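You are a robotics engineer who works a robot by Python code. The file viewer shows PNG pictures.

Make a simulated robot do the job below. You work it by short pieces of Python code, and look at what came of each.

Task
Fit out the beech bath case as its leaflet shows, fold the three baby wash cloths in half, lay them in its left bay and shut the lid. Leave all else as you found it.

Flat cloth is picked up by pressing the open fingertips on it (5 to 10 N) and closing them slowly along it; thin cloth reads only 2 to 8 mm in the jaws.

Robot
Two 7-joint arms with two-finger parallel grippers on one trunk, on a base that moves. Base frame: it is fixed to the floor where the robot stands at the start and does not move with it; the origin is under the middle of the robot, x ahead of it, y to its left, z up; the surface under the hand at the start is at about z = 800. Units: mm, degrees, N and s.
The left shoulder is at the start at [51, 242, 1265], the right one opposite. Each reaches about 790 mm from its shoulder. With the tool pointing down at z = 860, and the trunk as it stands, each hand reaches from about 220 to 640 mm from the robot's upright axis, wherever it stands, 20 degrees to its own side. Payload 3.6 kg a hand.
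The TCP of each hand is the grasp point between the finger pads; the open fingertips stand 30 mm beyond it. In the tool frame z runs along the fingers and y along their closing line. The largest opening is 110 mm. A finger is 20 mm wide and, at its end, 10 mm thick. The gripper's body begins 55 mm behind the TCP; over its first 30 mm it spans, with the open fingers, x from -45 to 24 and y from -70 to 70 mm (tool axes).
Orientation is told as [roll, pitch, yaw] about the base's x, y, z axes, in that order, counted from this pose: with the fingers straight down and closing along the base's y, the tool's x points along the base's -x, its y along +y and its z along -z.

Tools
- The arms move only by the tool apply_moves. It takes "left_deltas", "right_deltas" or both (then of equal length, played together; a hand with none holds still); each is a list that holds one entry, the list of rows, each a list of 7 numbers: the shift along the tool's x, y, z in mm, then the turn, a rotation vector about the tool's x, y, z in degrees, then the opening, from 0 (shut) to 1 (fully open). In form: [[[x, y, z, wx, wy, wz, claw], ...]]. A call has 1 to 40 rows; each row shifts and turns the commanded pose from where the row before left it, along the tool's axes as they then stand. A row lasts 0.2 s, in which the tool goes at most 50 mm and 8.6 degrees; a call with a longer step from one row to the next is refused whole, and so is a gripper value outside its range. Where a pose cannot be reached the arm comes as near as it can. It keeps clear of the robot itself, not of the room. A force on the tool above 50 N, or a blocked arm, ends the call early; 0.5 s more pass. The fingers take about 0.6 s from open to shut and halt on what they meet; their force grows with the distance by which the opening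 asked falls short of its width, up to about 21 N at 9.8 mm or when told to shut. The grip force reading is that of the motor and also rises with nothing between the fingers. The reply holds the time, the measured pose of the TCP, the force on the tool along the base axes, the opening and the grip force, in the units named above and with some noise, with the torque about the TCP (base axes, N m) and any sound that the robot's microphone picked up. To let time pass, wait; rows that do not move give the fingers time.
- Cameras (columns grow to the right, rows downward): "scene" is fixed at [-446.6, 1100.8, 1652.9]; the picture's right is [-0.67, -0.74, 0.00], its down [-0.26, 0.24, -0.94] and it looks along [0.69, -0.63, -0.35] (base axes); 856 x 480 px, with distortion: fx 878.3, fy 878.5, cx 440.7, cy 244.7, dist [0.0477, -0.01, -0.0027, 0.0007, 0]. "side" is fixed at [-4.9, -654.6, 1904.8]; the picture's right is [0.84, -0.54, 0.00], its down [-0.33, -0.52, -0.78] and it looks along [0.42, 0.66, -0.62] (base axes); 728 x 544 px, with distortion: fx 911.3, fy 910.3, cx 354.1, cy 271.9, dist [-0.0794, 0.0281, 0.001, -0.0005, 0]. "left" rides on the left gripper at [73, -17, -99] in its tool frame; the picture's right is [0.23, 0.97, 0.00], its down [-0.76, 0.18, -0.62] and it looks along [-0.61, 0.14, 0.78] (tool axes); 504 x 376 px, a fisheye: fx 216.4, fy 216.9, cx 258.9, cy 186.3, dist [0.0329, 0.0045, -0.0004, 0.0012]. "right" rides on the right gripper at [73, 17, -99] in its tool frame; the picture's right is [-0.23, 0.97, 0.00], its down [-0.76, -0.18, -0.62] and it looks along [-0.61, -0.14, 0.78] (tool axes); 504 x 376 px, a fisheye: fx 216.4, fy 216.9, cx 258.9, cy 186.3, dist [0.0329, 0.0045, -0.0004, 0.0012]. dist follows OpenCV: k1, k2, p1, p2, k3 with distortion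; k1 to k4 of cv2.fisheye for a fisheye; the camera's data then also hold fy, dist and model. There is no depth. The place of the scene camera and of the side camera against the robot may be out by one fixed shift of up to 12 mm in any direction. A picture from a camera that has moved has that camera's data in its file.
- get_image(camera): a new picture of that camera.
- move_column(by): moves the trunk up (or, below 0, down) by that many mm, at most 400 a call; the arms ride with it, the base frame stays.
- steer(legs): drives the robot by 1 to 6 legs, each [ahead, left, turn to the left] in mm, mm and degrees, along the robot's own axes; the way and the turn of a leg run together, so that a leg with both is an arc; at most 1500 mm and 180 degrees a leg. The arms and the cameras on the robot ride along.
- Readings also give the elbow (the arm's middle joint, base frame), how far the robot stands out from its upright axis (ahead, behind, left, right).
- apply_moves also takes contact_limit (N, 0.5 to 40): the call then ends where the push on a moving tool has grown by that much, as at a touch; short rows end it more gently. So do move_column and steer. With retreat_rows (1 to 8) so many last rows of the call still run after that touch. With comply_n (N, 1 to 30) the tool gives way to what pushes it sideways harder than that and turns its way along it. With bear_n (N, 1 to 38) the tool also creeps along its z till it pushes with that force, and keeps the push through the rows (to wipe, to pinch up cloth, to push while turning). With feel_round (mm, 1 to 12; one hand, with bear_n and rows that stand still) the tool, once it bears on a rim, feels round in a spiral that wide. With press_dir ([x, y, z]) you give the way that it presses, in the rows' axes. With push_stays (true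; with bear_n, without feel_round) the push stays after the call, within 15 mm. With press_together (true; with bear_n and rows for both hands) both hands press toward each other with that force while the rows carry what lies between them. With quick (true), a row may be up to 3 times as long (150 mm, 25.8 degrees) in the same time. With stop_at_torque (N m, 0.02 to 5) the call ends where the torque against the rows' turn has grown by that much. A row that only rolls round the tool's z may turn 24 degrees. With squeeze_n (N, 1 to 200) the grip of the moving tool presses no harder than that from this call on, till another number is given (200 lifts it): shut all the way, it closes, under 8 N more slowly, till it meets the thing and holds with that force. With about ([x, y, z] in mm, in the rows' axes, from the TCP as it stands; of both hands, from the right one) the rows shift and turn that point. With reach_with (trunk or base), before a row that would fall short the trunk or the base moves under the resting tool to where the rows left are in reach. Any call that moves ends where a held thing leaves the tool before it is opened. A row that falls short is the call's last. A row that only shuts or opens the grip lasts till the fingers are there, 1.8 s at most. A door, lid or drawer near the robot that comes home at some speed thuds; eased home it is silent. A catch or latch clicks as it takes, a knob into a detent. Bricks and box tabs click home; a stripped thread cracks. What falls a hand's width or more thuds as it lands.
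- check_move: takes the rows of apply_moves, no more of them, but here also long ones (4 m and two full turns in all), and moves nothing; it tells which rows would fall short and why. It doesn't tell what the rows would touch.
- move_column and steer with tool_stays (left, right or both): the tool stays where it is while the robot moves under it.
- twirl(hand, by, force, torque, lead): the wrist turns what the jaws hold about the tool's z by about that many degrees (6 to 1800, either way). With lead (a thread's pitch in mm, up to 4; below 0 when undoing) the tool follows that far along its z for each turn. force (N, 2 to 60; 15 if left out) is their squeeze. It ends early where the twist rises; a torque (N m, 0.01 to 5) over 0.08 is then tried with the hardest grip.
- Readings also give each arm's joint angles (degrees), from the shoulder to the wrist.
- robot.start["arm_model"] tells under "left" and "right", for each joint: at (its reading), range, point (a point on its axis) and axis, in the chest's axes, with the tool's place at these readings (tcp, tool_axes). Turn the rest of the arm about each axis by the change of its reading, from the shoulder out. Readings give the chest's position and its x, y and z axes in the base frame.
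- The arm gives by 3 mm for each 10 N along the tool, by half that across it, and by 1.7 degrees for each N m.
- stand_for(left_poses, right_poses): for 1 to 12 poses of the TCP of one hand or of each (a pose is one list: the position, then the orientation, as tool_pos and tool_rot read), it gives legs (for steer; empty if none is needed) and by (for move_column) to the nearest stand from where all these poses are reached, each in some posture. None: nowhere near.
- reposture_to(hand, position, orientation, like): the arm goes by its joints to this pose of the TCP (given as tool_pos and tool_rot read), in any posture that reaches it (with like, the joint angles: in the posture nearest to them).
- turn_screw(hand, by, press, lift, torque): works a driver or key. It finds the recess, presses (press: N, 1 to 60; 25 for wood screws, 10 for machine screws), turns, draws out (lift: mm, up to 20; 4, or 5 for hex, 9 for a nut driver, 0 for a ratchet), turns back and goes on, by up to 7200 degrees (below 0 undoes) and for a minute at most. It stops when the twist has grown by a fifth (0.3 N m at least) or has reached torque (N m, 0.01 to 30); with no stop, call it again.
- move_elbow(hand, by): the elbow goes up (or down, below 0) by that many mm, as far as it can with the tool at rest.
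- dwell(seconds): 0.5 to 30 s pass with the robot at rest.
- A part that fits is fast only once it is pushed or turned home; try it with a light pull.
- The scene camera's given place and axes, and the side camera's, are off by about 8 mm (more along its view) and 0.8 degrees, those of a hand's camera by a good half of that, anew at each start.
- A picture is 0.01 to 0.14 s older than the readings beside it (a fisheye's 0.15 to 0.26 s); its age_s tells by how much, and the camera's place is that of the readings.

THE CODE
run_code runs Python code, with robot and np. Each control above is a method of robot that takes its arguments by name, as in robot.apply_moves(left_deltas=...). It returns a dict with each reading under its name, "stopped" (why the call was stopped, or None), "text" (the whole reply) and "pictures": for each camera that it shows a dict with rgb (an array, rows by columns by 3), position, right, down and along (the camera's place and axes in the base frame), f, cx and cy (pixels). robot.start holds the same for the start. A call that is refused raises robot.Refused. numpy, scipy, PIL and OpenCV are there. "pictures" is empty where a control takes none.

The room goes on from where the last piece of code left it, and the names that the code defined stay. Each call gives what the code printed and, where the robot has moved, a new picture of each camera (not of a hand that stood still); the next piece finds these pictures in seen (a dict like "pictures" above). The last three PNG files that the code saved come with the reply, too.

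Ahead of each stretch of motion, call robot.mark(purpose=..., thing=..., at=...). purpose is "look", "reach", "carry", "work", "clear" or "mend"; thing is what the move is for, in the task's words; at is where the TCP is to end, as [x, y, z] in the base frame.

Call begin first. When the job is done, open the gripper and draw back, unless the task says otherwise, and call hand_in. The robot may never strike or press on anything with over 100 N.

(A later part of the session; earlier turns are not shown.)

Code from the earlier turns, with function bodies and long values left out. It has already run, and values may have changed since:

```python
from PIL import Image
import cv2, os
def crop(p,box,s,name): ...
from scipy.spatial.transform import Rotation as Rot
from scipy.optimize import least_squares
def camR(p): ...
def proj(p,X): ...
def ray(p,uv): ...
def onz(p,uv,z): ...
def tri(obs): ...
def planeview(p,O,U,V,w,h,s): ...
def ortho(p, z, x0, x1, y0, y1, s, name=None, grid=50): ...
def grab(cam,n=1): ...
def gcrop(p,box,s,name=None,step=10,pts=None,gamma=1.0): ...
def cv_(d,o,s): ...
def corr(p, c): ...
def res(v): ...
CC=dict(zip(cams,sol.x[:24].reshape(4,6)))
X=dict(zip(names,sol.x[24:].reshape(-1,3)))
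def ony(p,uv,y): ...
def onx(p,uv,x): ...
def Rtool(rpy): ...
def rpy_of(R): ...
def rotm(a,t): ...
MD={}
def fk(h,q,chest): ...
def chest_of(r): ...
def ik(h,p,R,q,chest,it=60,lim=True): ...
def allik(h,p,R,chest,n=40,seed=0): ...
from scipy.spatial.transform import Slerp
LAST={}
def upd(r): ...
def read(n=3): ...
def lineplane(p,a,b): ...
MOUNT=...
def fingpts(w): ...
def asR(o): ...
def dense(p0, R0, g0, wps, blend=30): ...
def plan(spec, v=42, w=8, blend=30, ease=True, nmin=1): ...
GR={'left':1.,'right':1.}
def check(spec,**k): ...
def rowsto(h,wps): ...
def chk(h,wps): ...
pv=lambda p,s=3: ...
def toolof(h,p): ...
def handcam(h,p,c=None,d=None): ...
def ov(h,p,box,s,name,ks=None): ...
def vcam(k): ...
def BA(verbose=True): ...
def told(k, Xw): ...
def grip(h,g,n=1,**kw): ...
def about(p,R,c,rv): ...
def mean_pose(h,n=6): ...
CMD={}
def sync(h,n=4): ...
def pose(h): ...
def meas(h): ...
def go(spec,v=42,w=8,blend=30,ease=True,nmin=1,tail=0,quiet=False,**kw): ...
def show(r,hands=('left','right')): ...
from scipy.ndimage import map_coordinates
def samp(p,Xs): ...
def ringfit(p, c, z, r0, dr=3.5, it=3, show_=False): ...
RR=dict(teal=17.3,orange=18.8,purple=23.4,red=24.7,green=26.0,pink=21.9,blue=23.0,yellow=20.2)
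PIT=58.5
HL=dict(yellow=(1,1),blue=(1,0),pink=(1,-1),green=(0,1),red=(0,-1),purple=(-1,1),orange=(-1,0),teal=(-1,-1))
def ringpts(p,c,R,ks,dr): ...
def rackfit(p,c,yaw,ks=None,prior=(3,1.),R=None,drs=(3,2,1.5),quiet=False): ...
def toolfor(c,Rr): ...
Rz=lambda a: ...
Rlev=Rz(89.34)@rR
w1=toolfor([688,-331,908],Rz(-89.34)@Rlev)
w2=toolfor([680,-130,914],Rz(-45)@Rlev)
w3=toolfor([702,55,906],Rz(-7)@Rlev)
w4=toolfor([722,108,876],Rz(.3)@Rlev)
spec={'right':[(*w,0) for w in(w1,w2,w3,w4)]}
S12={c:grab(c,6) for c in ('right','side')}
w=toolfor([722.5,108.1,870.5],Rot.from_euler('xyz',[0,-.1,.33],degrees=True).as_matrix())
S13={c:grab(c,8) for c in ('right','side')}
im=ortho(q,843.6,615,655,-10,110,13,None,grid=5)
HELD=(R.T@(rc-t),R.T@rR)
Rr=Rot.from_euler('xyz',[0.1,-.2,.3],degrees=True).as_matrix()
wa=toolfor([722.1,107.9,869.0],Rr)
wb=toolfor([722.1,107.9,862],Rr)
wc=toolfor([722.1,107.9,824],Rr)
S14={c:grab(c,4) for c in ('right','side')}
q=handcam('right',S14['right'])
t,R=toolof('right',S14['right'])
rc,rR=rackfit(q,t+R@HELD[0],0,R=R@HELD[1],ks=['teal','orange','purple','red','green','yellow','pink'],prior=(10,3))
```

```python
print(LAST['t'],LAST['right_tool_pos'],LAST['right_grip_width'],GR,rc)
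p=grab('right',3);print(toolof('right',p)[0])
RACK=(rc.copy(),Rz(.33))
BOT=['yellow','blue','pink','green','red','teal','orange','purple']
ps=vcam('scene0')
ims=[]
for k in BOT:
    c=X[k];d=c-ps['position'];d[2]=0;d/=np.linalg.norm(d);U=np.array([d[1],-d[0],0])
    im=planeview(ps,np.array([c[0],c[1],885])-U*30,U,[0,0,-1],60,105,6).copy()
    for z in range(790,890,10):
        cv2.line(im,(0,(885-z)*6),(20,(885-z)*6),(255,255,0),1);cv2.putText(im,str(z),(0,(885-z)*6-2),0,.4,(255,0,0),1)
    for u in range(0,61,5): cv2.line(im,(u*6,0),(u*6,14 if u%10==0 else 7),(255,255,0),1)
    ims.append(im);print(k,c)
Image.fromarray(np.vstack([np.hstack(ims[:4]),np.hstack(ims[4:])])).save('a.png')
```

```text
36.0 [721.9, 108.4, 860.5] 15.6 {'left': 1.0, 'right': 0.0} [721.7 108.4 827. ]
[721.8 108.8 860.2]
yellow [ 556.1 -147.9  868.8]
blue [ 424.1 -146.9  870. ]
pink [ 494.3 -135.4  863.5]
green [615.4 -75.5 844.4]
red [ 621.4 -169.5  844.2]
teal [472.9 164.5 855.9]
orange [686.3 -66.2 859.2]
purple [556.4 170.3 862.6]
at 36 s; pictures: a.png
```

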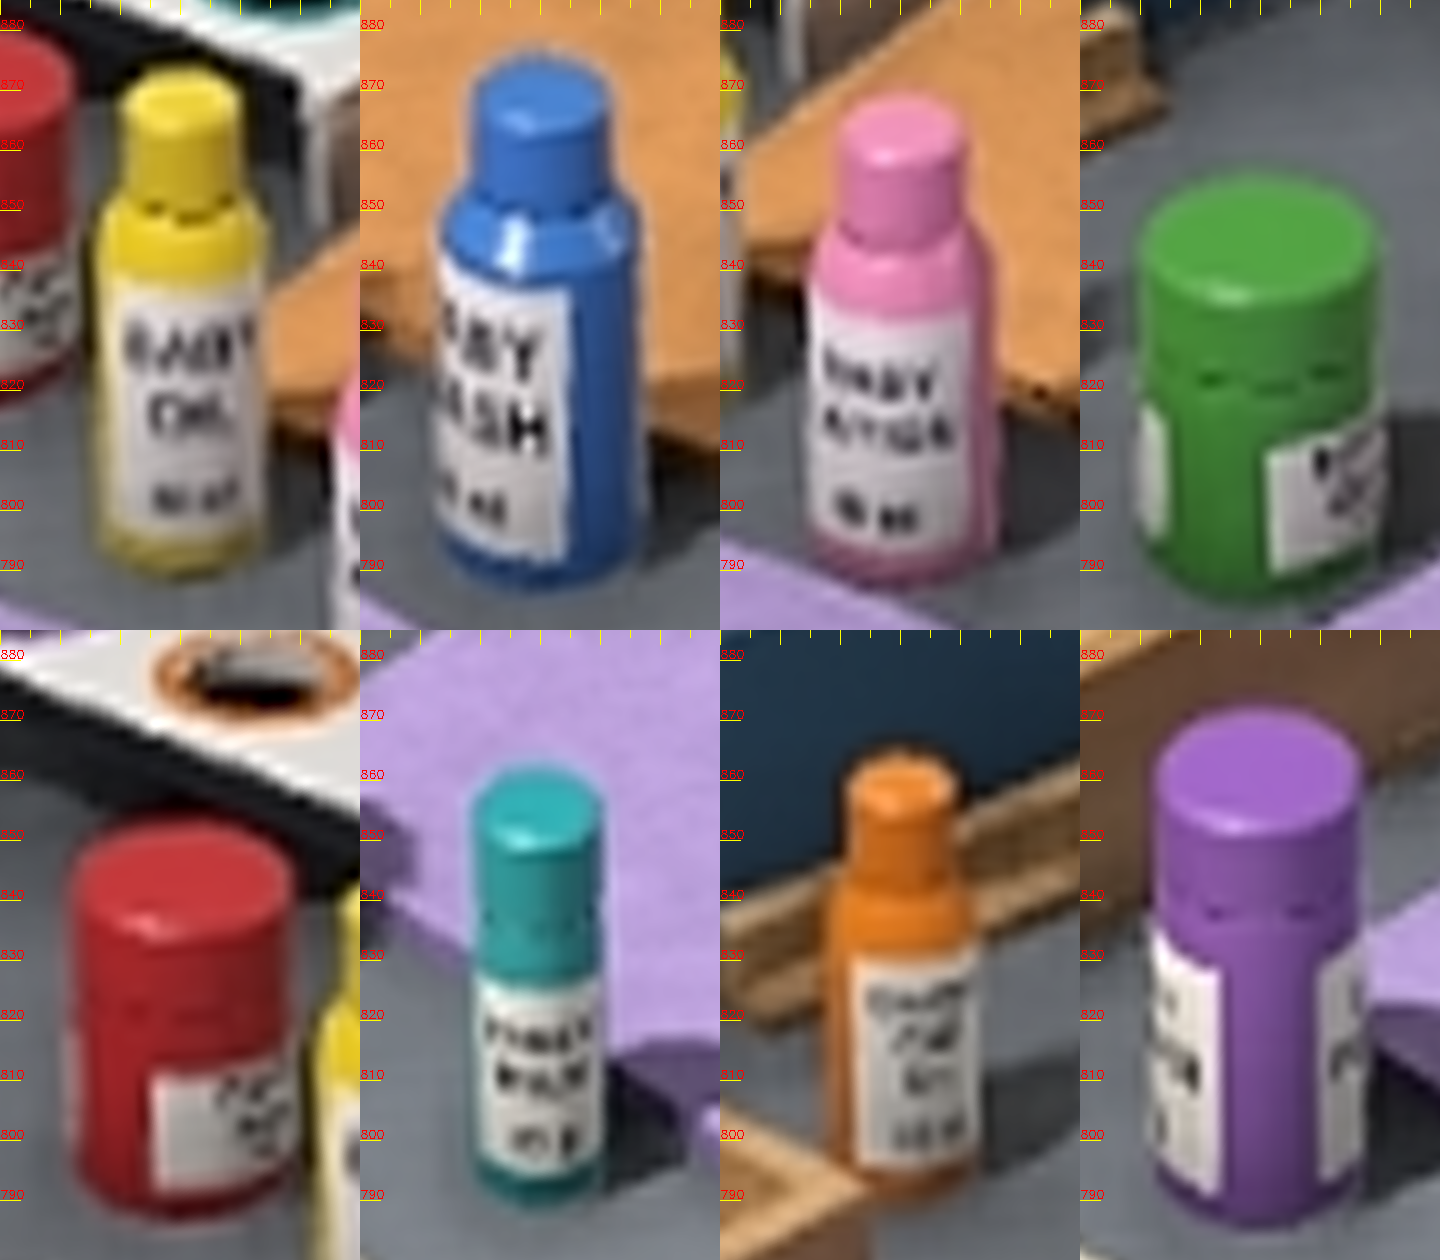

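```python
ZT=795.0
# body radius, shoulder height, cap radius, full height
DIM=dict(yellow=(14,50,10,74),blue=(17,51,11.5,75),pink=(15.5,45,10.5,68.5),green=(20,49.5,20,49.5),red=(18.5,49.3,18.5,49.3),teal=(11,61,11,61),orange=(12.5,43,9,64),purple=(17,67.5,17,67.5))
def hole(k): return RACK[0]+RACK[1]@np.array([*np.array(HL[k])*PIT,0])
def gpose(k,xy,zb,tilt,yaw,hlow=27.5):
    R=Rtool([0,-tilt,yaw]);s,c=np.sin(np.radians(tilt)),np.cos(np.radians(tilt))
    h=hlow+30*c+10*s;mid=(hlow+10*s+min(DIM[k][1],60))/2
    back=(h-mid)*s/c
    return np.array([xy[0]-back*np.cos(np.radians(yaw)),xy[1]-back*np.sin(np.radians(yaw)),zb+h]),R
def simseq(h,poses,q=None,start=None):
    q=np.array(LAST[h+'_joint angles'] if q is None else q,float);p,R=start or pose(h);ch=chest_of(LAST);out=[]
    for a,b in poses:
        b=asR(b);a=np.array(a,float);sl=Slerp([0,1],Rot.from_matrix([R,b]));E=0;mg=999
        for t in np.linspace(0,1,13)[1:]:
            q,e,pts=ik(h,p+(a-p)*t,sl(t).as_matrix(),q,ch);E=max(E,e);mg=min(mg,np.min(np.r_[q-MD[h]['rng'][:,0],MD[h]['rng'][:,1]-q]))
        p,R=a,b;out.append((q.round().astype(int),pts[3].round(),round(E,1),round(mg)))
    return out
up=lambda w,d:(w[0]+[0,0,d],w[1])
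for k,opts in [('yellow',[(25,0),(25,-20)]),('blue',[(25,0),(25,30),(25,-50),(15,0),(15,20),(15,-30),(10,0)]),('pink',[(25,0),(20,0),(20,-20)]),('green',[(25,0)]),('red',[(25,0),(25,-20)]),('orange',[(25,0),(25,-20)])]:
    for tilt,yaw in opts:
        g=gpose(k,X[k],ZT,tilt,yaw);pl=gpose(k,hole(k),803,tilt,0)
        o=simseq('right',[up(g,60),g,up(g,90),up(pl,70),pl]);print(k,tilt,yaw,o[1],o[4],min(a[3] for a in o))
```

```text
yellow 25 0 (array([ 115,   68, -139,  130, -155,   62, -116]), array([ 338., -358., 1178.]), np.float64(0.1), 8) (array([  97,   -3, -116,   53, -118,   64, -131]), array([ 510.,  -34., 1137.]), np.float64(0.1), 20) 8
yellow 25 -20 (array([ 113,   61, -137,  130, -158,   74,  -95]), array([ 370., -339., 1181.]), np.float64(0.1), 6) (array([  97,   -3, -115,   53, -119,   65, -132]), array([ 510.,  -35., 1134.]), np.float64(0.1), 20) 6
blue 25 0 (array([  78,   90, -113,  143, -163,   76, -120]), array([ 219., -388., 1144.]), np.float64(126.7), 1) (array([  80,   10,  -81,   64, -155,   85, -148]), array([ 496., -103., 1062.]), np.float64(0.1), 9) 1
blue 25 30 (array([  79,   98, -111,  143, -154,   51, -159]), array([ 182., -389., 1159.]), np.float64(77.5), 1) (array([  76,    9,  -73,   64, -163,   89, -153]), array([ 490.,  -99., 1044.]), np.float64(0.2), 1) 1
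blue 25 -50 (array([ 115,   53, -146,  143, -163,   98,  -53]), array([ 400., -316., 1192.]), np.float64(92.4), 1) (array([  99,    7, -116,   64, -121,   63, -130]), array([ 513.,  -90., 1146.]), np.float64(0.0), 30) 1
blue 15 0 (array([ 117,   85, -146,  143, -160,   77, -127]), array([ 251., -385., 1154.]), np.float64(79.7), 1) (array([  97,    3, -114,   50, -108,   70, -149]), array([ 513.,  -65., 1137.]), np.float64(0.1), 22) 1
blue 15 20 (array([ 120,   90, -146,  143, -152,   71, -154]), array([ 222., -388., 1145.]), np.float64(62.6), 1) (array([  96,    3, -111,   50, -112,   72, -150]), array([ 512.,  -67., 1131.]), np.float64(0.1), 21) 1
blue 15 -30 (array([ 116,   73, -146,  143, -163,   85,  -89]), array([ 310., -370., 1171.]), np.float64(80.9), 1) (array([  98,    2, -116,   50, -106,   70, -149]), array([ 513.,  -63., 1140.]), np.float64(0.1), 22) 1
blue 10 0 (array([ 120,   81, -146,  143, -151,   76, -128]), array([ 270., -382., 1163.]), np.float64(55.1), 1) (array([  96,   -2, -116,   39,  -99,   75, -160]), array([ 511.,  -41., 1133.]), np.float64(0.1), 12) 1
pink 25 0 (array([ 116,   72, -145,  142, -163,   69, -110]), array([ 314., -368., 1172.]), np.float64(32.4), 1) (array([ 102,   15, -120,   71, -119,   58, -129]), array([ 508., -136., 1161.]), np.float64(0.0), 27) 1
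pink 20 0 (array([ 118,   71, -144,  140, -157,   68, -115]), array([ 321., -365., 1178.]), np.float64(9.8), 1) (array([ 101,   14, -119,   65, -111,   61, -139]), array([ 510., -126., 1158.]), np.float64(0.0), 28) 1
pink 20 -20 (array([ 114,   64, -140,  140, -160,   79,  -94]), array([ 354., -349., 1180.]), np.float64(10.6), 1) (array([ 100,   14, -118,   65, -113,   63, -139]), array([ 510., -128., 1154.]), np.float64(0.0), 29) 1
green 25 0 (array([ 109,   49, -129,  119, -148,   64, -109]), array([ 422., -298., 1180.]), np.float64(0.1), 16) (array([ 101,    3, -117,   75, -128,   68, -116]), array([ 514.,  -68., 1155.]), np.float64(0.0), 26) 16
red 25 0 (array([ 112,   63, -133,  115, -141,   54, -125]), array([ 360., -346., 1178.]), np.float64(0.1), 14) (array([ 104,   22, -121,   89, -130,   63, -116]), array([ 500., -168., 1171.]), np.float64(0.1), 26) 14
red 25 -20 (array([ 111,   58, -132,  116, -147,   67, -104]), array([ 384., -330., 1180.]), np.float64(0.1), 15) (array([ 103,   22, -120,   89, -131,   63, -117]), array([ 500., -169., 1169.]), np.float64(0.1), 27) 15
orange 25 0 (array([ 106,   42, -124,  103, -137,   59, -119]), array([ 449., -268., 1173.]), np.float64(0.0), 23) (array([ 104,   16, -120,   99, -138,   71, -104]), array([ 508., -137., 1173.]), np.float64(0.1), 26) 23
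orange 25 -20 (array([ 105,   37, -124,  101, -140,   70, -101]), array([ 465., -244., 1174.]), np.float64(0.0), 23) (array([ 104,   16, -120,   99, -138,   71, -104]), array([ 508., -138., 1173.]), np.float64(0.1), 26) 23
at 36 s; pictures: none, as the robot has not moved
```

```python
for k,opts in [('blue',[(t,y) for t in(15,20,25) for y in(-90,-110,-130,-150)]),('pink',[(t,y) for t in(10,15,20) for y in(0,-45,-70,-90)])]:
    for tilt,yaw in opts:
        g=gpose(k,X[k],ZT,tilt,yaw);pl=gpose(k,hole(k),803,tilt,0 if k=='blue' else 0)
        mid=(np.array([620,-60,945.]),Rtool([0,-tilt,yaw/2]))
        o=simseq('right',[mid,up(g,60),g,up(g,90),mid,up(pl,70),pl]);print(k,tilt,yaw,o[2][0],o[2][1],o[6][0],'err',max(a[2] for a in o),'margin',min(a[3] for a in o))
```

```text
blue 15 -90 [ 106   64 -130  141 -148   98  -38] [ 360. -346. 1163.] [  96    3 -112   50 -110   71 -150] err 26.3 margin 1
blue 15 -110 [ 103   64 -125  137 -142  100  -24] [ 359. -346. 1157.] [  96    3 -112   50 -110   72 -150] err 2.1 margin 1
blue 15 -130 [ 100   66 -120  134 -136  100  -10] [ 352. -350. 1150.] [  96    3 -111   50 -111   72 -150] err 0.1 margin 4
blue 15 -150 [  97   68 -115  131 -131   99    4] [ 341. -356. 1144.] [  96    3 -110   50 -112   73 -150] err 0.1 margin 7
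blue 20 -90 [ 106   58 -131  141 -150  103  -35] [ 385. -330. 1165.] [  97    6 -113   58 -116   67 -140] err 25.6 margin 1
blue 20 -110 [ 103   59 -126  136 -142  104  -23] [ 382. -332. 1158.] [  97    6 -113   58 -116   68 -140] err 0.1 margin 2
blue 20 -130 [ 100   61 -120  132 -136  105  -10] [ 372. -338. 1150.] [  97    6 -112   58 -117   68 -140] err 0.1 margin 6
blue 20 -150 [  96   64 -115  128 -129  104    2] [ 358. -347. 1142.] [  96    6 -112   58 -117   68 -140] err 0.1 margin 10
blue 25 -90 [ 106   53 -132  140 -152  108  -33] [ 407. -312. 1165.] [  98    8 -115   64 -123   64 -130] err 22.6 margin 1
blue 25 -110 [ 103   54 -126  134 -142  109  -22] [ 402. -316. 1157.] [  98    8 -114   64 -123   64 -131] err 0.1 margin 3
blue 25 -130 [ 100   57 -120  129 -135  109  -11] [ 390. -325. 1148.] [  97    8 -114   64 -123   65 -131] err 0.1 margin 9
blue 25 -150 [  96   61 -115  125 -128  108    0] [ 374. -337. 1140.] [  97    8 -113   64 -124   65 -131] err 0.1 margin 13
pink 10 0 [ 115   68 -136  134 -139   71 -127] [ 335. -359. 1178.] [  98    9 -115   50 -101   73 -159] err 0.2 margin 5
pink 10 -45 [ 110   63 -130  132 -141   82  -83] [ 363. -344. 1174.] [  97    9 -114   50 -103   74 -159] err 0.1 margin 6
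pink 10 -70 [ 107   61 -126  130 -139   87  -61] [ 374. -337. 1169.] [  97    9 -113   50 -104   74 -159] err 0.1 margin 9
pink 10 -90 [ 105   60 -123  127 -136   90  -46] [ 379. -334. 1164.] [  97    9 -112   50 -105   75 -159] err 0.2 margin 12
pink 15 0 [ 115   70 -138  137 -148   70 -122] [ 326. -363. 1176.] [  99   12 -116   58 -107   67 -149] err 0.2 margin 1
pink 15 -45 [ 110   60 -133  135 -149   85  -77] [ 374. -337. 1177.] [  98   12 -114   58 -109   68 -149] err 0.1 margin 3
pink 15 -70 [ 108   57 -128  131 -144   92  -57] [ 391. -325. 1173.] [  98   12 -114   58 -109   69 -150] err 0.2 margin 7
pink 15 -90 [ 105   56 -124  127 -139   95  -43] [ 397. -321. 1167.] [  98   13 -113   58 -110   69 -150] err 0.2 margin 11
pink 20 0 [ 115   72 -141  140 -157   69 -117] [ 318. -367. 1172.] [ 100   14 -117   65 -113   63 -139] err 22.8 margin 1
pink 20 -45 [ 111   57 -135  137 -156   90  -72] [ 387. -328. 1179.] [  99   15 -115   65 -115   64 -140] err 1.8 margin 1
pink 20 -70 [ 108   53 -130  132 -148   96  -54] [ 408. -311. 1175.] [  99   15 -115   65 -116   65 -140] err 0.2 margin 6
pink 20 -90 [ 106   51 -125  127 -141  100  -42] [ 414. -305. 1169.] [  99   15 -114   65 -116   65 -140] err 0.2 margin 12
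at 36 s; pictures: none, as the robot has not moved
```

```python
def fingermask(h,w):
    m=np.zeros((376,504),np.uint8);c=corr(MOUNT[h],CC[h])
    for s in(-1,1):
        for z0,z1,t,xw in((0,31,11,10.5),(-25,3,17,11),(-56,-25,22,12)):
            pts=np.array([[x,s*(w/2-.5+d),z] for x in np.linspace(-xw,xw,3) for d in(0,t) for z in np.linspace(z0,z1,4)])
            cv2.fillConvexPoly(m,cv2.convexHull(proj(c,pts).round().astype(np.int32)),1)
    e=proj(c,np.array([[24,y,-55] for y in np.linspace(-72,72,30)]))
    cv2.fillPoly(m,[np.vstack([e,[[470,375],[60,375]]]).round().astype(np.int32)],1)
    return cv2.dilate(m,np.ones((3,3),np.uint8))
def outline(k,b,A,cam,dr=0,dh=0):
    # model points on the bottle's outline, with a second point just outside; b base centre, A axes
    r,hs,rc_,H=DIM[k];r=r+dr;rc2=rc_+(dr if rc_==DIM[k][0] else 0);H=H+dh
    o=A.T@(cam-b);d=np.hypot(o[0],o[1]);a0=np.arctan2(o[1],o[0]);P1=[];P2=[];tag=[]
    def add(a,rr,z,dn,dz,t):
        u=np.array([np.cos(a),np.sin(a),0]);P1.append(u*rr+[0,0,z]);P2.append(u*(rr+dn)+[0,0,z+dz]);tag.append(t)
    for s in(-1,1):
        for z in np.arange(3,min(hs,H)-2,2.):add(a0+s*np.arccos(r/d),r,z,1,0,'side')
        if rc_<DIM[k][0]:
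            for z in np.arange(H-10,H-1.5,2.):add(a0+s*np.arccos(rc2/d),rc2,z,1,0,'cap')
    for a in np.radians(np.arange(-70,71,6)):add(a0+a,r-.35,.35,.7,-.7,'base')
    for a in np.radians(np.arange(-70,71,10)):add(a0+np.pi+a,rc2-.35,H-.35,.7,.7,'top')
    return b+np.array(P1)@A.T,b+np.array(P2)@A.T,np.array(tag)
def botfit(h,p,k,b0,A0=np.eye(3),w=None,zs=.8,tilts=0,search=(6,3,2),name=None,quiet=False,box=45):
    q=handcam(h,p);mask=fingermask(h,LAST[h+'_grip_width'] if w is None else w)
    img=cv2.GaussianBlur(p['rgb'].astype(np.float32),(0,0),.7);lab=np.sqrt(img+4)
    b0=np.array(b0,float);v=np.zeros(7)
    def model(v):
        A=Rot.from_rotvec(np.radians([v[5],v[6],0])).as_matrix()@A0
        return outline(k,b0+v[:3],A,q['position'],v[3],v[4])+(A,)
    for sr in search:
        P1,P2,tag,A=model(v);u1=proj(q,P1);n=proj(q,P2)-u1
        tg=np.gradient(u1,axis=0);
        n/=np.linalg.norm(n,axis=1)[:,None]
        for t_ in('side','cap'):
            ii=np.where(tag==t_)[0]
            if len(ii):
                d=proj(q,P1[ii]+A[:,2])-u1[ii];d/=np.linalg.norm(d,axis=1)[:,None];nn=np.c_[-d[:,1],d[:,0]];n[ii]=nn*np.sign((nn*n[ii]).sum(1))[:,None]
        ss=np.arange(-sr-1,sr+1.01,.2);U=u1[:,None]+n[:,None]*ss[None,:,None]
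        S=np.stack([map_coordinates(lab[...,c],[U[...,1],U[...,0]],order=1,mode='nearest') for c in range(3)],-1)
        G=np.linalg.norm(S[:,10:]-S[:,:-10],axis=-1);s2=ss[5:-5];i=(G*(1-.25*(s2/sr)**2)).argmax(1);ar=np.arange(len(i))
        E=u1+n*s2[i][:,None];Ei=np.clip(E.round().astype(int),0,[503,375]);Ui=np.clip(u1.round().astype(int),0,[503,375])
        ok=(mask[Ei[:,1],Ei[:,0]]==0)&(mask[Ui[:,1],Ui[:,0]]==0)&(G[ar,i]>.8)&(i>0)&(i<len(s2)-1)&(E[:,1]>2)
        def f(v):
            e=((proj(q,model(v)[0])-E)*n).sum(1)[ok]/.5
            return np.r_[e,v[2]/zs*3,v[3]/.25*3,v[4]/1.*3,v[5:7]/max(tilts,1e-3)*3]
        sol=least_squares(f,v,loss='soft_l1');v=sol.x
    P1,P2,tag,A=model(v);b=b0+v[:3]
    if not quiet: print(k,'base',np.round(b,2).tolist(),'dr,dh',np.round(v[3:5],2).tolist(),'tilt',np.round(Rot.from_matrix(A).as_rotvec()[:2]*57.3,2).tolist(),'res %.2f'%(np.median(np.abs(sol.fun[:-5]))*.5),{t:int((ok&(tag==t)).sum()) for t in('side','cap','base','top')})
    if name:
        u=proj(q,P1);c=(u.min(0)+u.max(0))/2;hw=int(max((u.max(0)-u.min(0)).max()/2+14,box));bx=(int(c[0])-hw,int(c[1])-hw,int(c[0])+hw,int(c[1])+hw);s=450/hw
        im=gcrop(p,bx,s,step=0,gamma=.75)
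        for a in u: cv2.circle(im,tuple(((a-bx[:2])*s).round().astype(int).tolist()),2,(255,0,255),-1)
        for a in E[ok]: cv2.circle(im,tuple(((a-bx[:2])*s).round().astype(int).tolist()),2,(0,255,255),-1)
        Image.fromarray(im).save(name)
    return b,A
OPEN=lambda k,m=9:(2*DIM[k][0]+2*m)/110
robot.mark(purpose='clear',thing='bottle rack',at=[715,105,915])
sync('right');r=grip('right',.29)
g=gpose('yellow',X['yellow'][:2]+[.5,0],ZT,24,-8)
robot.mark(purpose='reach',thing='yellow baby oil bottle',at=list(g[0]))
spec={'right':[([712,104,925],None,.33),(g[0]+[2,0,66],g[1],OPEN('yellow',11)),(g[0],g[1],OPEN('yellow'))]}
check(spec,blend=[30,35])
r=go(spec,v=[32,45,25],blend=[30,35],tail=2)
SB=grab('right',4);b,A=botfit('right',SB,'yellow',[*X['yellow'][:2],ZT],name='a.png')
```

```text
t 36.6 stopped None
right [721.5 108.6 860.4] [ -0.1 -24.8  -1. ] [-0.5 -0.1  0.2] T [0.0, -0.04, 0.0] w 31.5 gf 0.0 q [ 101   12 -117   80 -129   67 -117] el [ 512. -116. 1158.]
11 rows: every row is in reach
  model right end q [ 114.   65. -137.  130. -155.   67. -108.] elbow [ 351. -351. 1179.] max err 0.0
t 39.5 stopped None
right [ 546.8 -146.5  853.8] [  0.  -24.1  -8.1] [-0.3  0.1  0.3] T [-0.02, -0.01, -0.01] w 46.7 gf 0.1 q [ 106   68 -128  130 -156   71 -113] el [ 339. -357. 1160.]
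yellow base [558.29, -147.33, 794.9] dr,dh [0.01, -0.14] tilt [0.0, -0.0] res 0.40 {'side': 32, 'cap': 10, 'base': 4, 'top': 15}
at 40 s; pictures: scene, right, side, a.png
```

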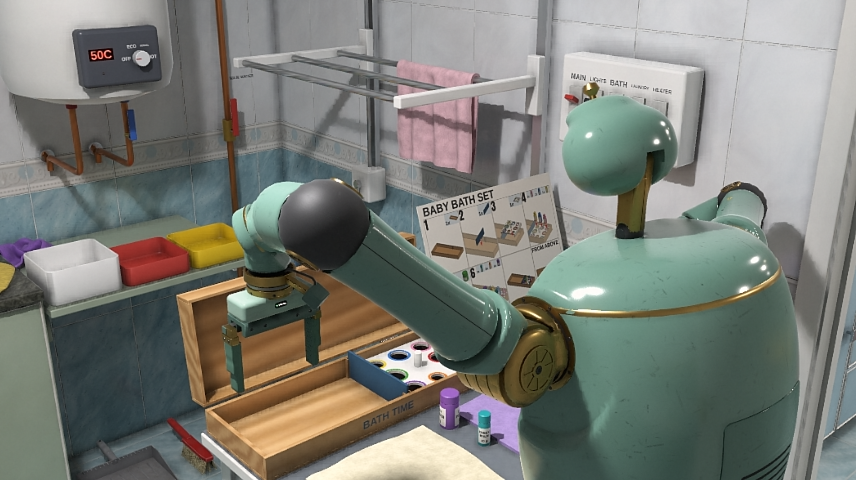

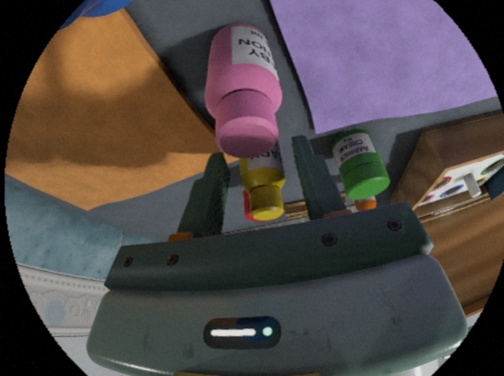

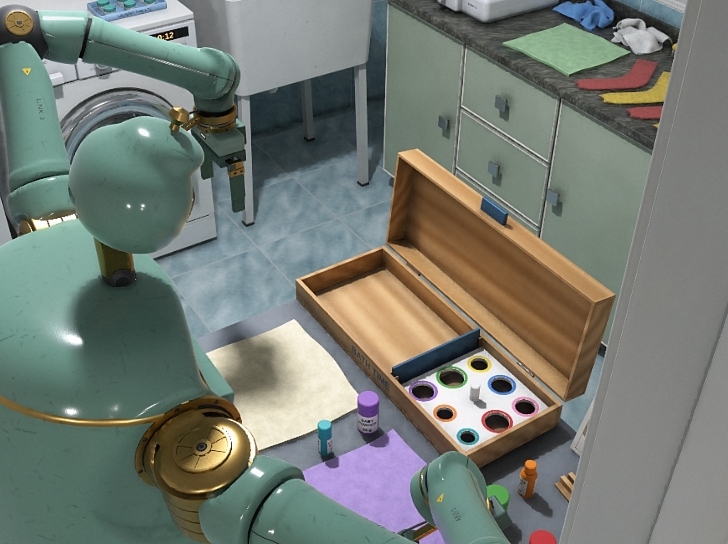

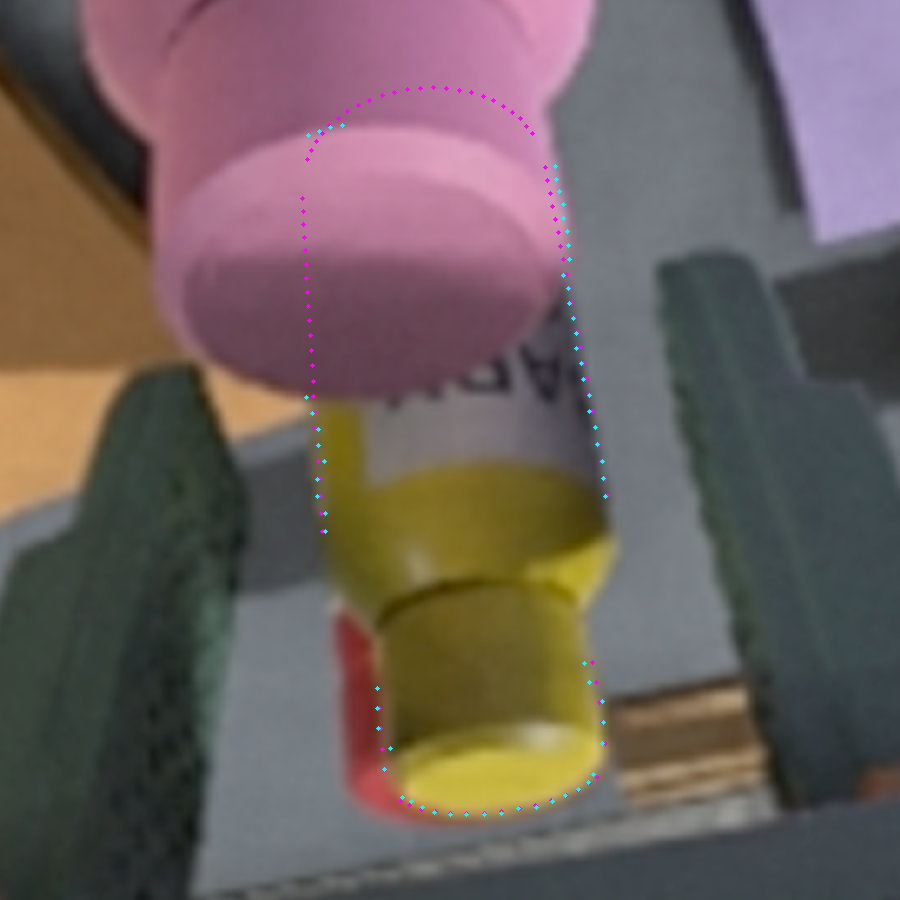

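```python
def take(h,k,b):
    global HB
    t0,R0=sync(h,2)
    r=grip(h,0.)
    lat=R0[:,1];b=b-lat*((b-t0)@lat)
    HB=(R0.T@(b-t0),R0.T@np.eye(3))
    return r
def bpose(base,A=np.eye(3),yaw=None):
    # tool pose that holds the bottle upright with its base there
    R=HB[1].T.copy();y0=rpy_of(R)[2];R=Rz((yaw if yaw is not None else y0)-y0)@R
    return np.array(base,float)-R@HB[0],R
def hovermeasure(h,k,ks=None,name='a.png'):
    global HB,SB
    SB=grab(h,6);t,R=toolof(h,SB);CMD[h]=(t,R);q=handcam(h,SB)
    b,A=botfit(h,SB,k,t+R@HB[0],R@HB[1],zs=.7,tilts=.7,search=(4,2.5,2),name=name)
    print('in hand was',HB[0],'now',R.T@(b-t));HB=(R.T@(b-t),R.T@A)
    c,Rr=rackfit(q,RACK[0],0,R=RACK[1],ks=ks,prior=(1.5,.3))
    hc=c+Rr@np.array([*np.array(HL[k])*PIT,0])
    print('hole',np.round(hc,2).tolist(),'base-hole',np.round(b-hc,2).tolist())
    a=np.linspace(0,2*np.pi,40)
    ring=hc+np.c_[np.cos(a),np.sin(a),0*a]*RR[k]
    im=ortho(q,hc[2],hc[0]-100,hc[0]+50,hc[1]-90,hc[1]+90,6,None,grid=0)
    for kk in RR:
        cc=c+Rr@np.array([*np.array(HL[kk])*PIT,0]);cv2.circle(im,(int(round((hc[1]+90-cc[1])*6)),int(round((hc[0]+50-cc[0])*6))),int(RR[kk]*6),(0,255,255),1)
    Image.fromarray(im).save('b.png')
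    return b,hc
r=take('right','yellow',b)
hv=bpose(hole('yellow')+[0,0,9],yaw=0);t,R=pose('right')
robot.mark(purpose='carry',thing='yellow baby oil bottle',at=list(hv[0]-[0,0,33]))
spec={'right':[(t+[6,3,84],None,0),(hv[0]+[-14,-14,46],hv[1],0),(*hv,0)]}
check(spec,blend=[35,30])
r=go(spec,v=[30,45,22],blend=[35,30],tail=2)
b,hc=hovermeasure('right','yellow')
```

```text
t 40.1 stopped None
right [ 547.1 -146.5  853.5] [ -0.1 -24.1  -8.1] [-0.7 -0.1  0.9] T [0.02, -0.01, 0.01] w 26.7 gf 20.6 q [ 106   68 -128  130 -156   71 -113] el [ 340. -357. 1160.]
13 rows: every row is in reach
  model right end q [  98.   -0. -109.   57. -124.   73. -135.] elbow [ 512.  -47. 1145.] max err 0.1
t 43.4 stopped None
right [770.3 166.  895.9] [  0.3 -23.9  -0.5] [-0.6  0.  -0.5] T [0.0, -0.06, 0.0] w 26.7 gf 20.7 q [  98    0 -109   56 -123   72 -135] el [ 512.  -47. 1147.]
yellow base [782.73, 166.07, 837.09] dr,dh [0.04, -0.14] tilt [0.2, 0.33] res 0.24 {'side': 16, 'cap': 10, 'base': 23, 'top': 15}
in hand was [13.1 -0.  58. ] now [12.2 -0.2 58.5]
rack [722.72, 109.14, 826.86] [-0.07, 0.31, 0.4] rms 0.10 {'teal': 31, 'orange': 29, 'purple': 0, 'red': 60, 'green': 58, 'pink': 60, 'blue': 60, 'yellow': 44}
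hole [780.81, 168.04, 826.48] base-hole [1.91, -1.97, 10.61]
at 43 s; pictures: scene, right, side, a.png, b.png
```

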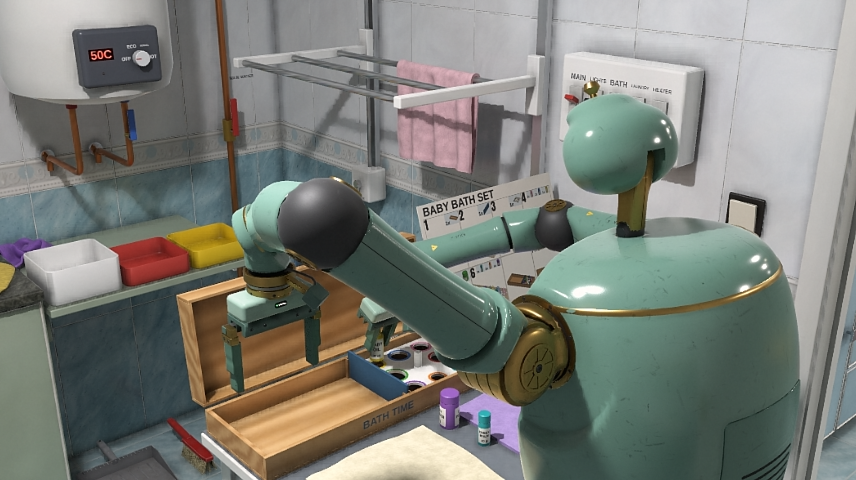

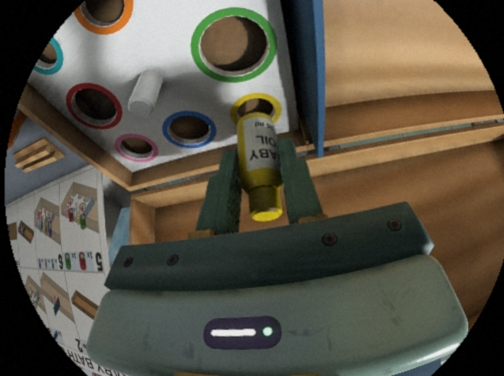

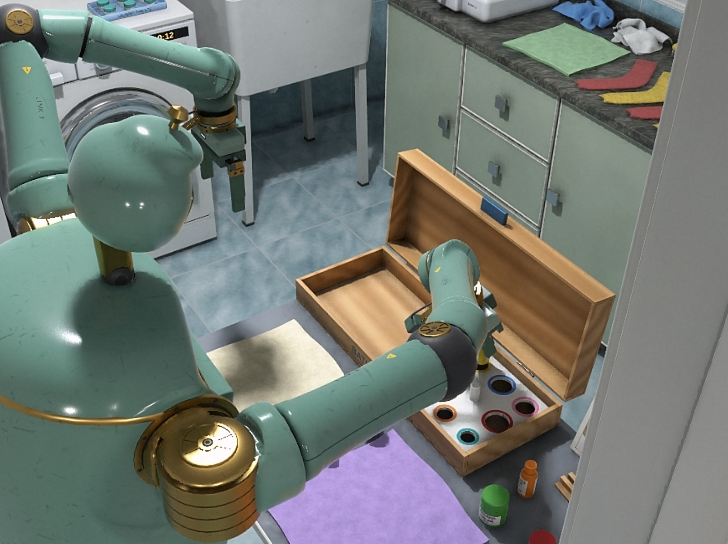

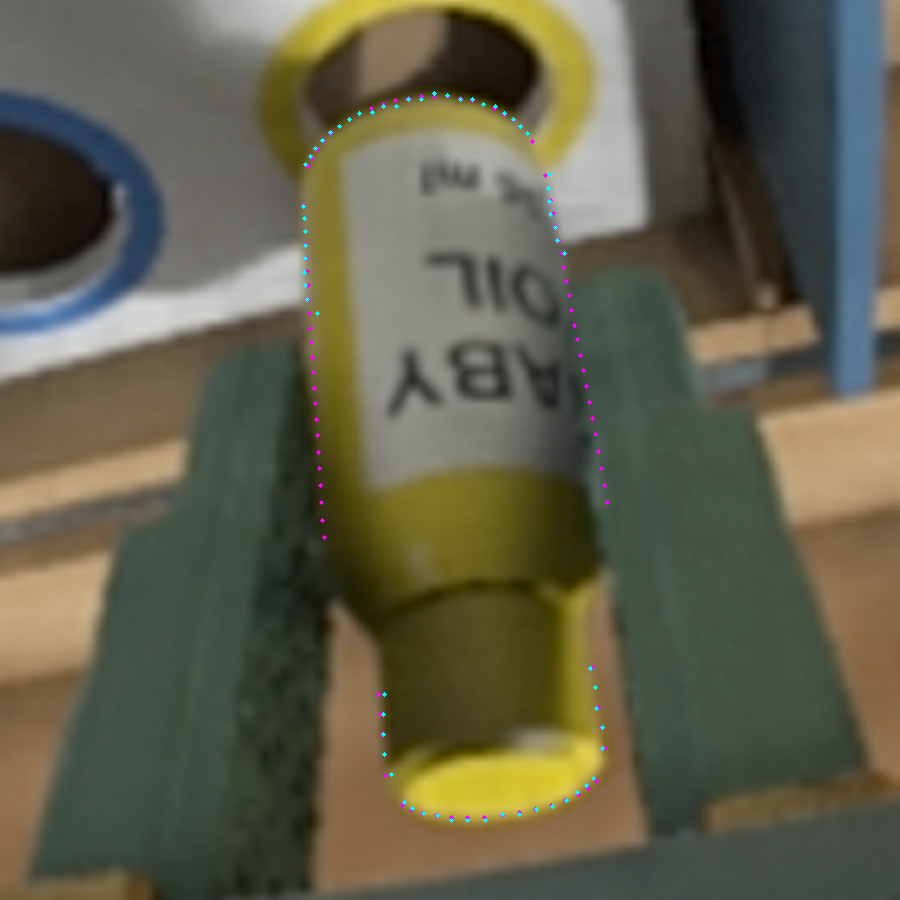

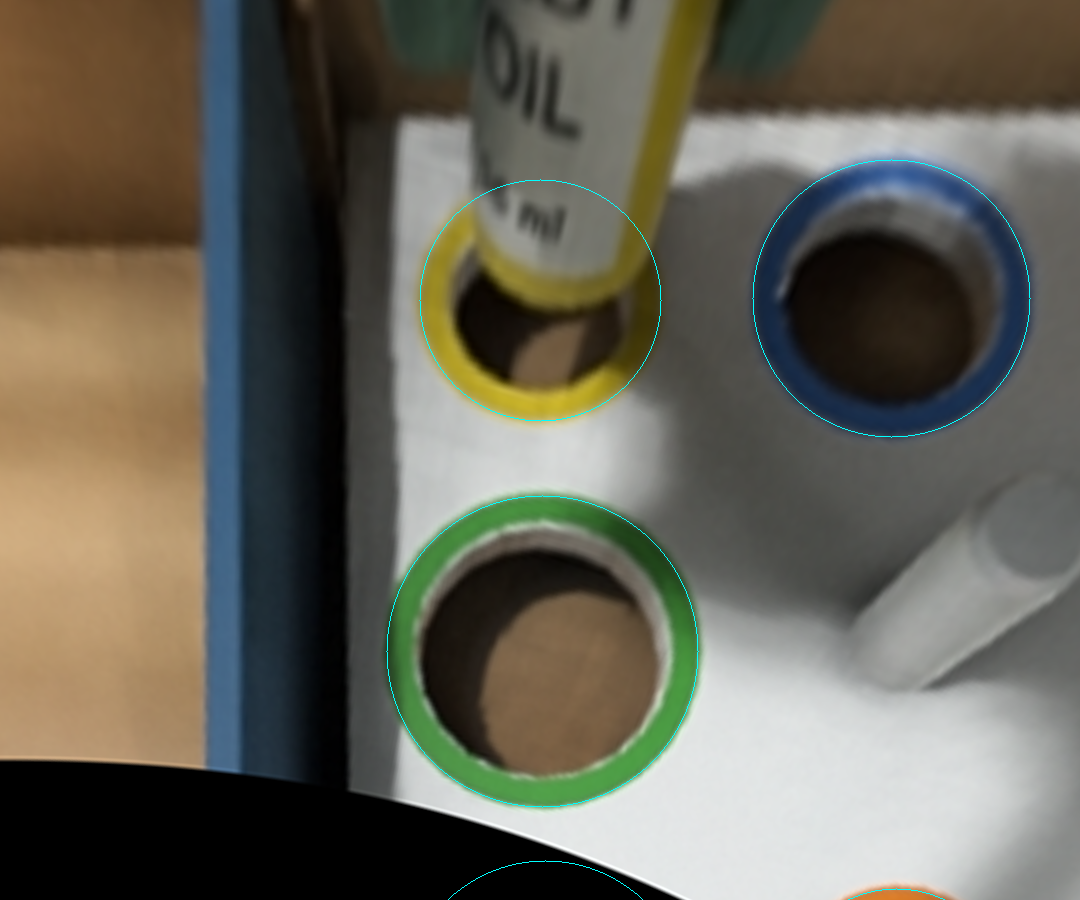

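```python
def insert(h,k,b,hc,lim=4):
    t,R=pose(h);d=hc-b
    a=t+[d[0],d[1],d[2]+3.5];e=t+[d[0],d[1],d[2]-27]
    r=go({h:[(a,R,0),(e,R,0)]},v=[3.5,5],blend=0,ease=False,contact_limit=lim,tail=1)
    t2,R2=meas(h);bb=t2+R2@HB[0];print('base now',bb,'depth under plate %.1f'%(hc[2]-bb[2]))
    return hc[2]-bb[2]
dep=insert('right','yellow',b,hc)
```

```text
t 45.6 stopped None
right [768.8 167.3 860.6] [  0.2 -24.1  -0.5] [ 0.2 -0.5  3.5] T [-0.07, -0.09, -0.01] w 26.7 gf 21.1 q [  94   -2 -110   53 -124   69 -134] el [ 509.  -39. 1125.]
base now [781.6 167.1 802.2] depth under plate 24.3
at 46 s; pictures: scene, right, side
```

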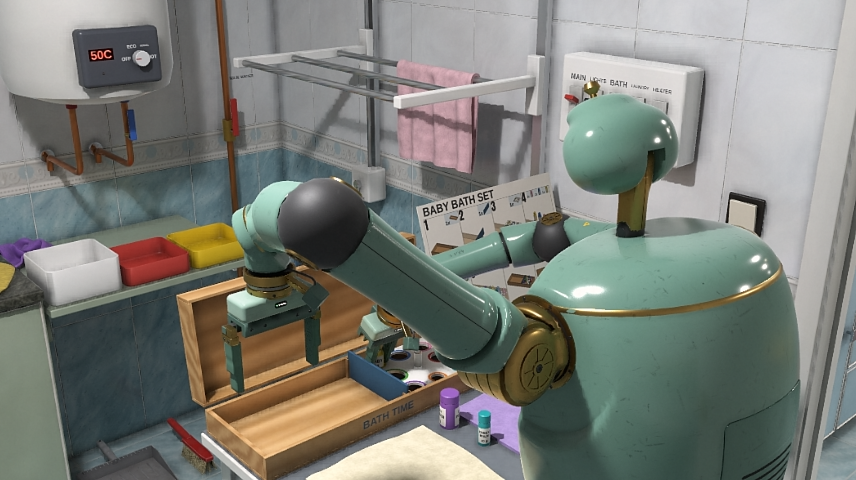

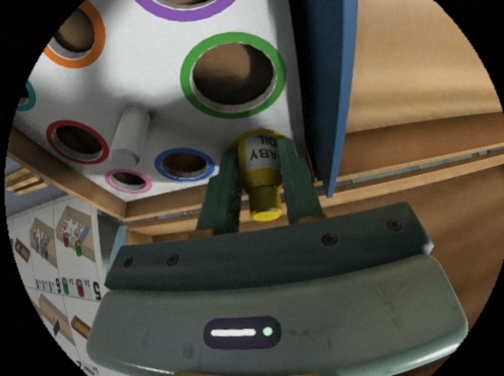

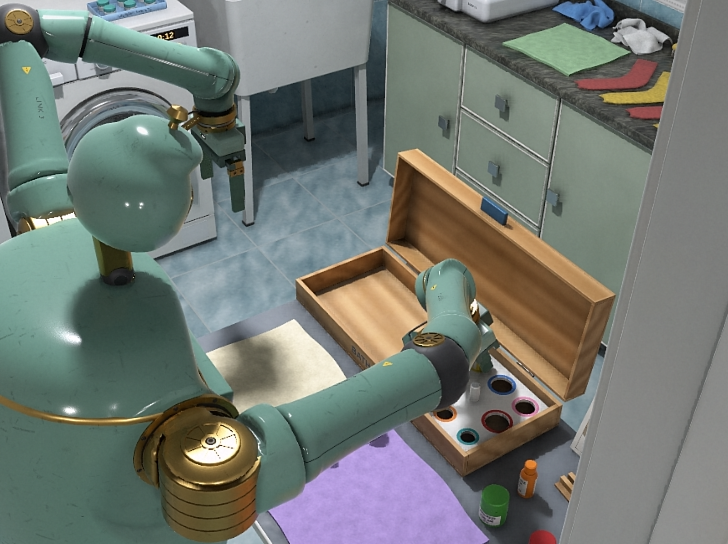

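```python
NAME=dict(yellow='yellow baby oil bottle',blue='blue baby wash bottle',pink='pink baby lotion bottle',green='green cream jar',red='red jar',teal='teal balm stick',orange='orange oil bottle',purple='purple powder bottle')
def letgo(h,k,m=4):
    t,R=meas(h);robot.mark(purpose='clear',thing=NAME[k],at=list(t+[-8,0,62]))
    r=grip(h,OPEN(k,m));return t,R
def reach(h,k,tilt,yaw,via=(),off=(1.5,0),first=None,**kw):
    g=gpose(k,X[k][:2]+off,ZT,tilt,yaw)
    robot.mark(purpose='reach',thing=NAME[k],at=list(g[0]))
    wp=([first] if first else [])+[(a,o,OPEN(k,10)) for a,o in via]+[(g[0]-g[1][:,2]*[1,1,0]*25+[0,0,66],g[1],OPEN(k,11)),(g[0],g[1],OPEN(k))]
    n=len(wp);bl=([28] if first else [])+[90]*len(via)+[35];v=([30] if first else [])+[46]*(len(via)+1)+[25]
    rows,_=plan({h:wp},v=v,blend=bl);c=robot.check_move(**{h+'_deltas':[rows[h][:40]]})['text'];print(len(rows[h]),c)
    if not c.startswith('every'): return None,None
    r=go({h:wp},v=v,blend=bl,tail=2)
    p=grab(h,4);b,A=botfit(h,p,k,[*(X[k][:2]+off),ZT],name='a.png')
    t,R=toolof(h,p);print('axis in tool at h=40:',R.T@(b+[0,0,40]-t))
    return b,A
t,R=letgo('right','yellow')
b,A=reach('right','blue',25,-130,via=[([600,-20,950],[0,-25,-62])],first=(t+[-10,-2,66],None,GR['right']),off=(0.5,0))
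```

```text
t 46.3 stopped None
right [768.5 167.5 860.3] [  0.1 -24.2  -0.4] [-1.  -0.3  3. ] T [-0.05, 0.0, -0.01] w 35.9 gf 0.2 q [  94   -2 -110   53 -124   69 -134] el [ 509.  -39. 1124.]
22 every row is in reach
t 51.2 stopped None
right [ 428.6 -140.4  853.7] [   0.1  -24.8 -130.2] [ 0.6 -0.1  1.3] T [0.07, 0.03, -0.03] w 52.7 gf 0.1 q [  94   59 -114  129 -138  114  -14] el [ 382. -330. 1135.]
blue base [419.16, -150.33, 795.18] dr,dh [0.5, -5.3] tilt [0.0, 0.0] res 0.46 {'side': 46, 'cap': 10, 'base': 21, 'top': 9}
axis in tool at h=40: [-4.1 -1.  22.3]
at 51 s; pictures: scene, right, side, a.png
```

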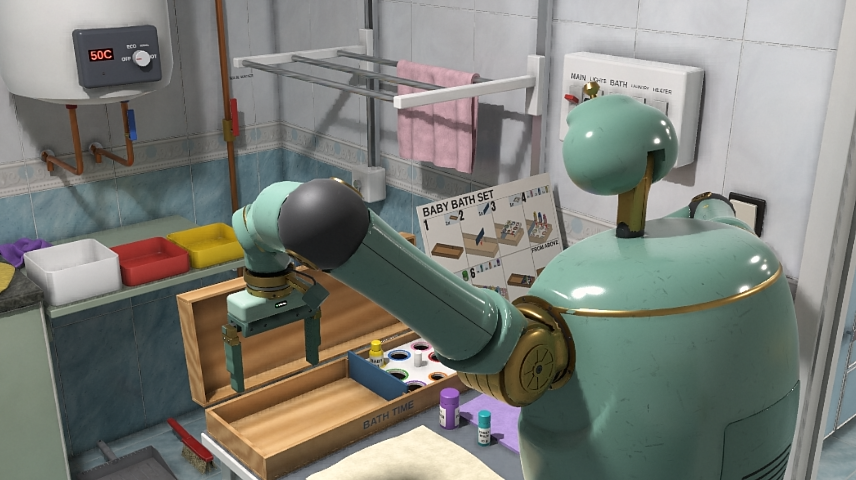

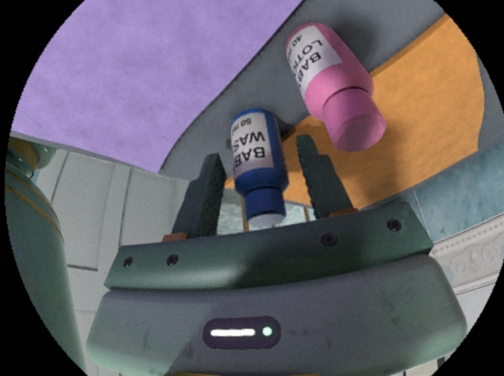

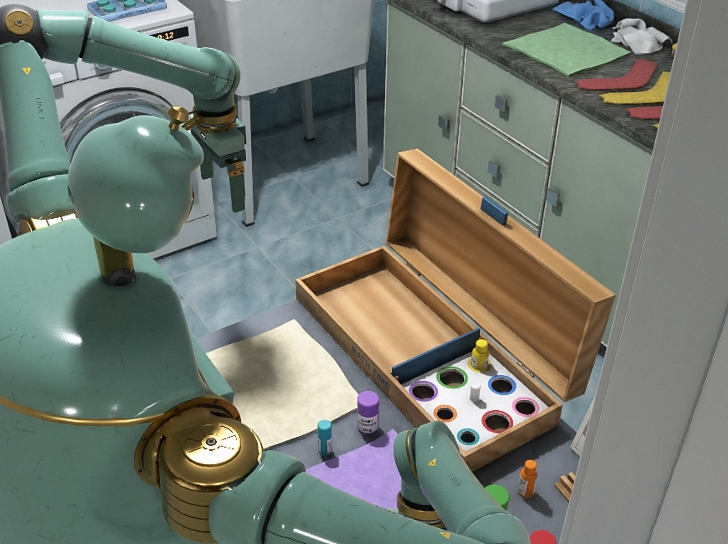

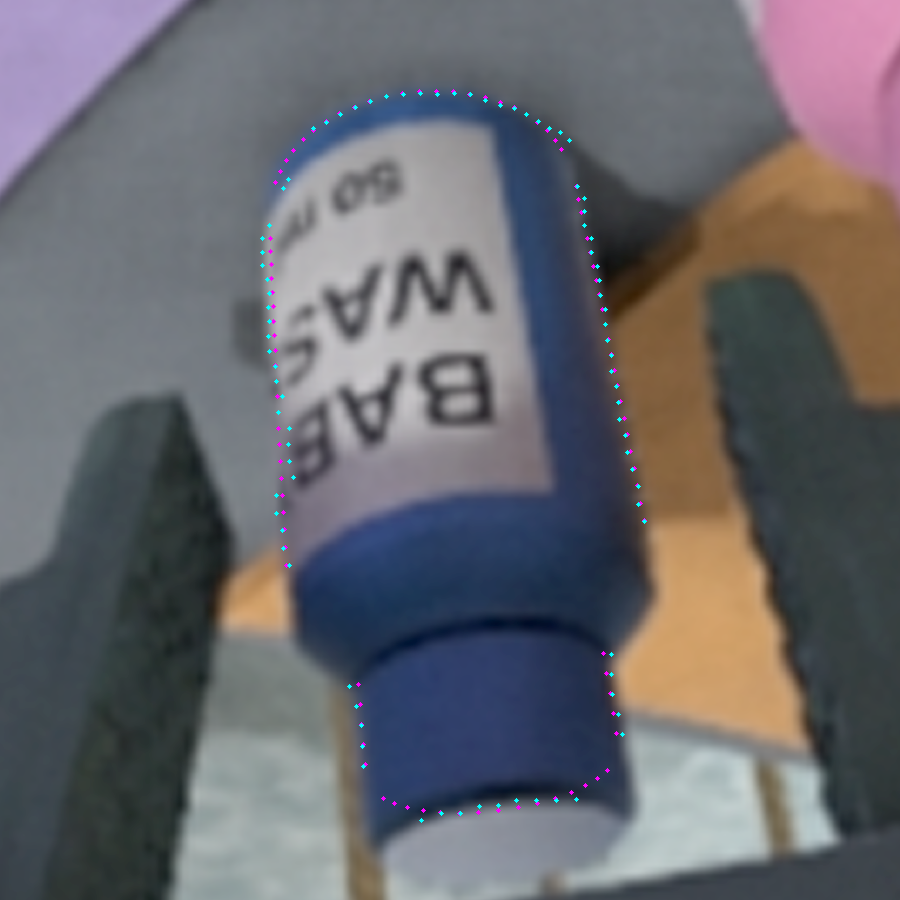

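```python
_outline=outline
def outline(k,b,A,cam,dr=0,dh=0):
    P1,P2,tag=_outline(k,b,A,cam,dr,dh);m=np.isin(tag,USE);return P1[m],P2[m],tag[m]
USE=('side','cap','base')
b,A=botfit('right',grab('right',6),'blue',b*[1,1,0]+[0,0,ZT],search=(3,2))
def carry(h,k,b,yaw,via=(),lift=84,over=46,back=(-14,-14),ks=None):
    take(h,k,b)
    hv=bpose(hole(k)+[0.5,0.5,9],yaw=yaw);t,R=pose(h)
    robot.mark(purpose='carry',thing=NAME[k],at=list(hv[0]-[0,0,33]))
    wp=[(t+[3,2,lift],None,0)]+[(a,bpose([0,0,0],yaw=y)[1],0) for a,y in via]+[(hv[0]+[*back,over],hv[1],0),(*hv,0)]
    bl=[35]+[90]*len(via)+[30];v=[30]+[45]*(len(via)+1)+[22]
    rows,_=plan({h:wp},v=v,blend=bl);c=robot.check_move(**{h+'_deltas':[rows[h][:40]]})['text'];print(len(rows[h]),c)
    if not c.startswith('every'): return None,None
    r=go({h:wp},v=v,blend=bl,tail=2)
    return hovermeasure(h,k,ks=ks or [x for x in RR if x not in DONE])
DONE=['yellow']
b,hc=carry('right','blue',b,0,via=[([590,-30,948],-62)],back=(-10,-8))
```

```text
blue base [419.44, -150.1, 795.69] dr,dh [0.46, 0.0] tilt [0.0, 0.0] res 0.40 {'side': 46, 'cap': 10, 'base': 20, 'top': 0}
t 52.3 stopped None
right [ 428.8 -139.9  853.4] [   0.   -24.9 -130.2] [ 0.7 -0.3  1.3] T [0.07, 0.05, -0.04] w 33.1 gf 20.6 q [  94   59 -114  129 -138  114  -14] el [ 383. -329. 1134.]
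22 every row is in reach
t 57.2 stopped None
right [769.3 108.7 894.5] [  0.  -25.1  -0.4] [-0.3 -0.1 -0.6] T [0.01, -0.03, 0.01] w 33.1 gf 20.5 q [ 100   10 -110   68 -125   70 -132] el [ 513. -104. 1155.]
blue base [780.78, 108.07, 836.35] dr,dh [0.06, 0.0] tilt [-0.19, 0.24] res 0.19 {'side': 17, 'cap': 10, 'base': 24, 'top': 0}
in hand was [12.9 -0.  58. ] now [14.1 -0.8 57.3]
rack [722.51, 107.57, 827.04] [0.02, 0.39, 0.29] rms 0.10 {'teal': 29, 'orange': 0, 'purple': 0, 'red': 60, 'green': 37, 'pink': 59, 'blue': 42}
hole [781.01, 107.86, 826.64] base-hole [-0.23, 0.21, 9.72]
at 57 s; pictures: scene, right, side, a.png, b.png
```

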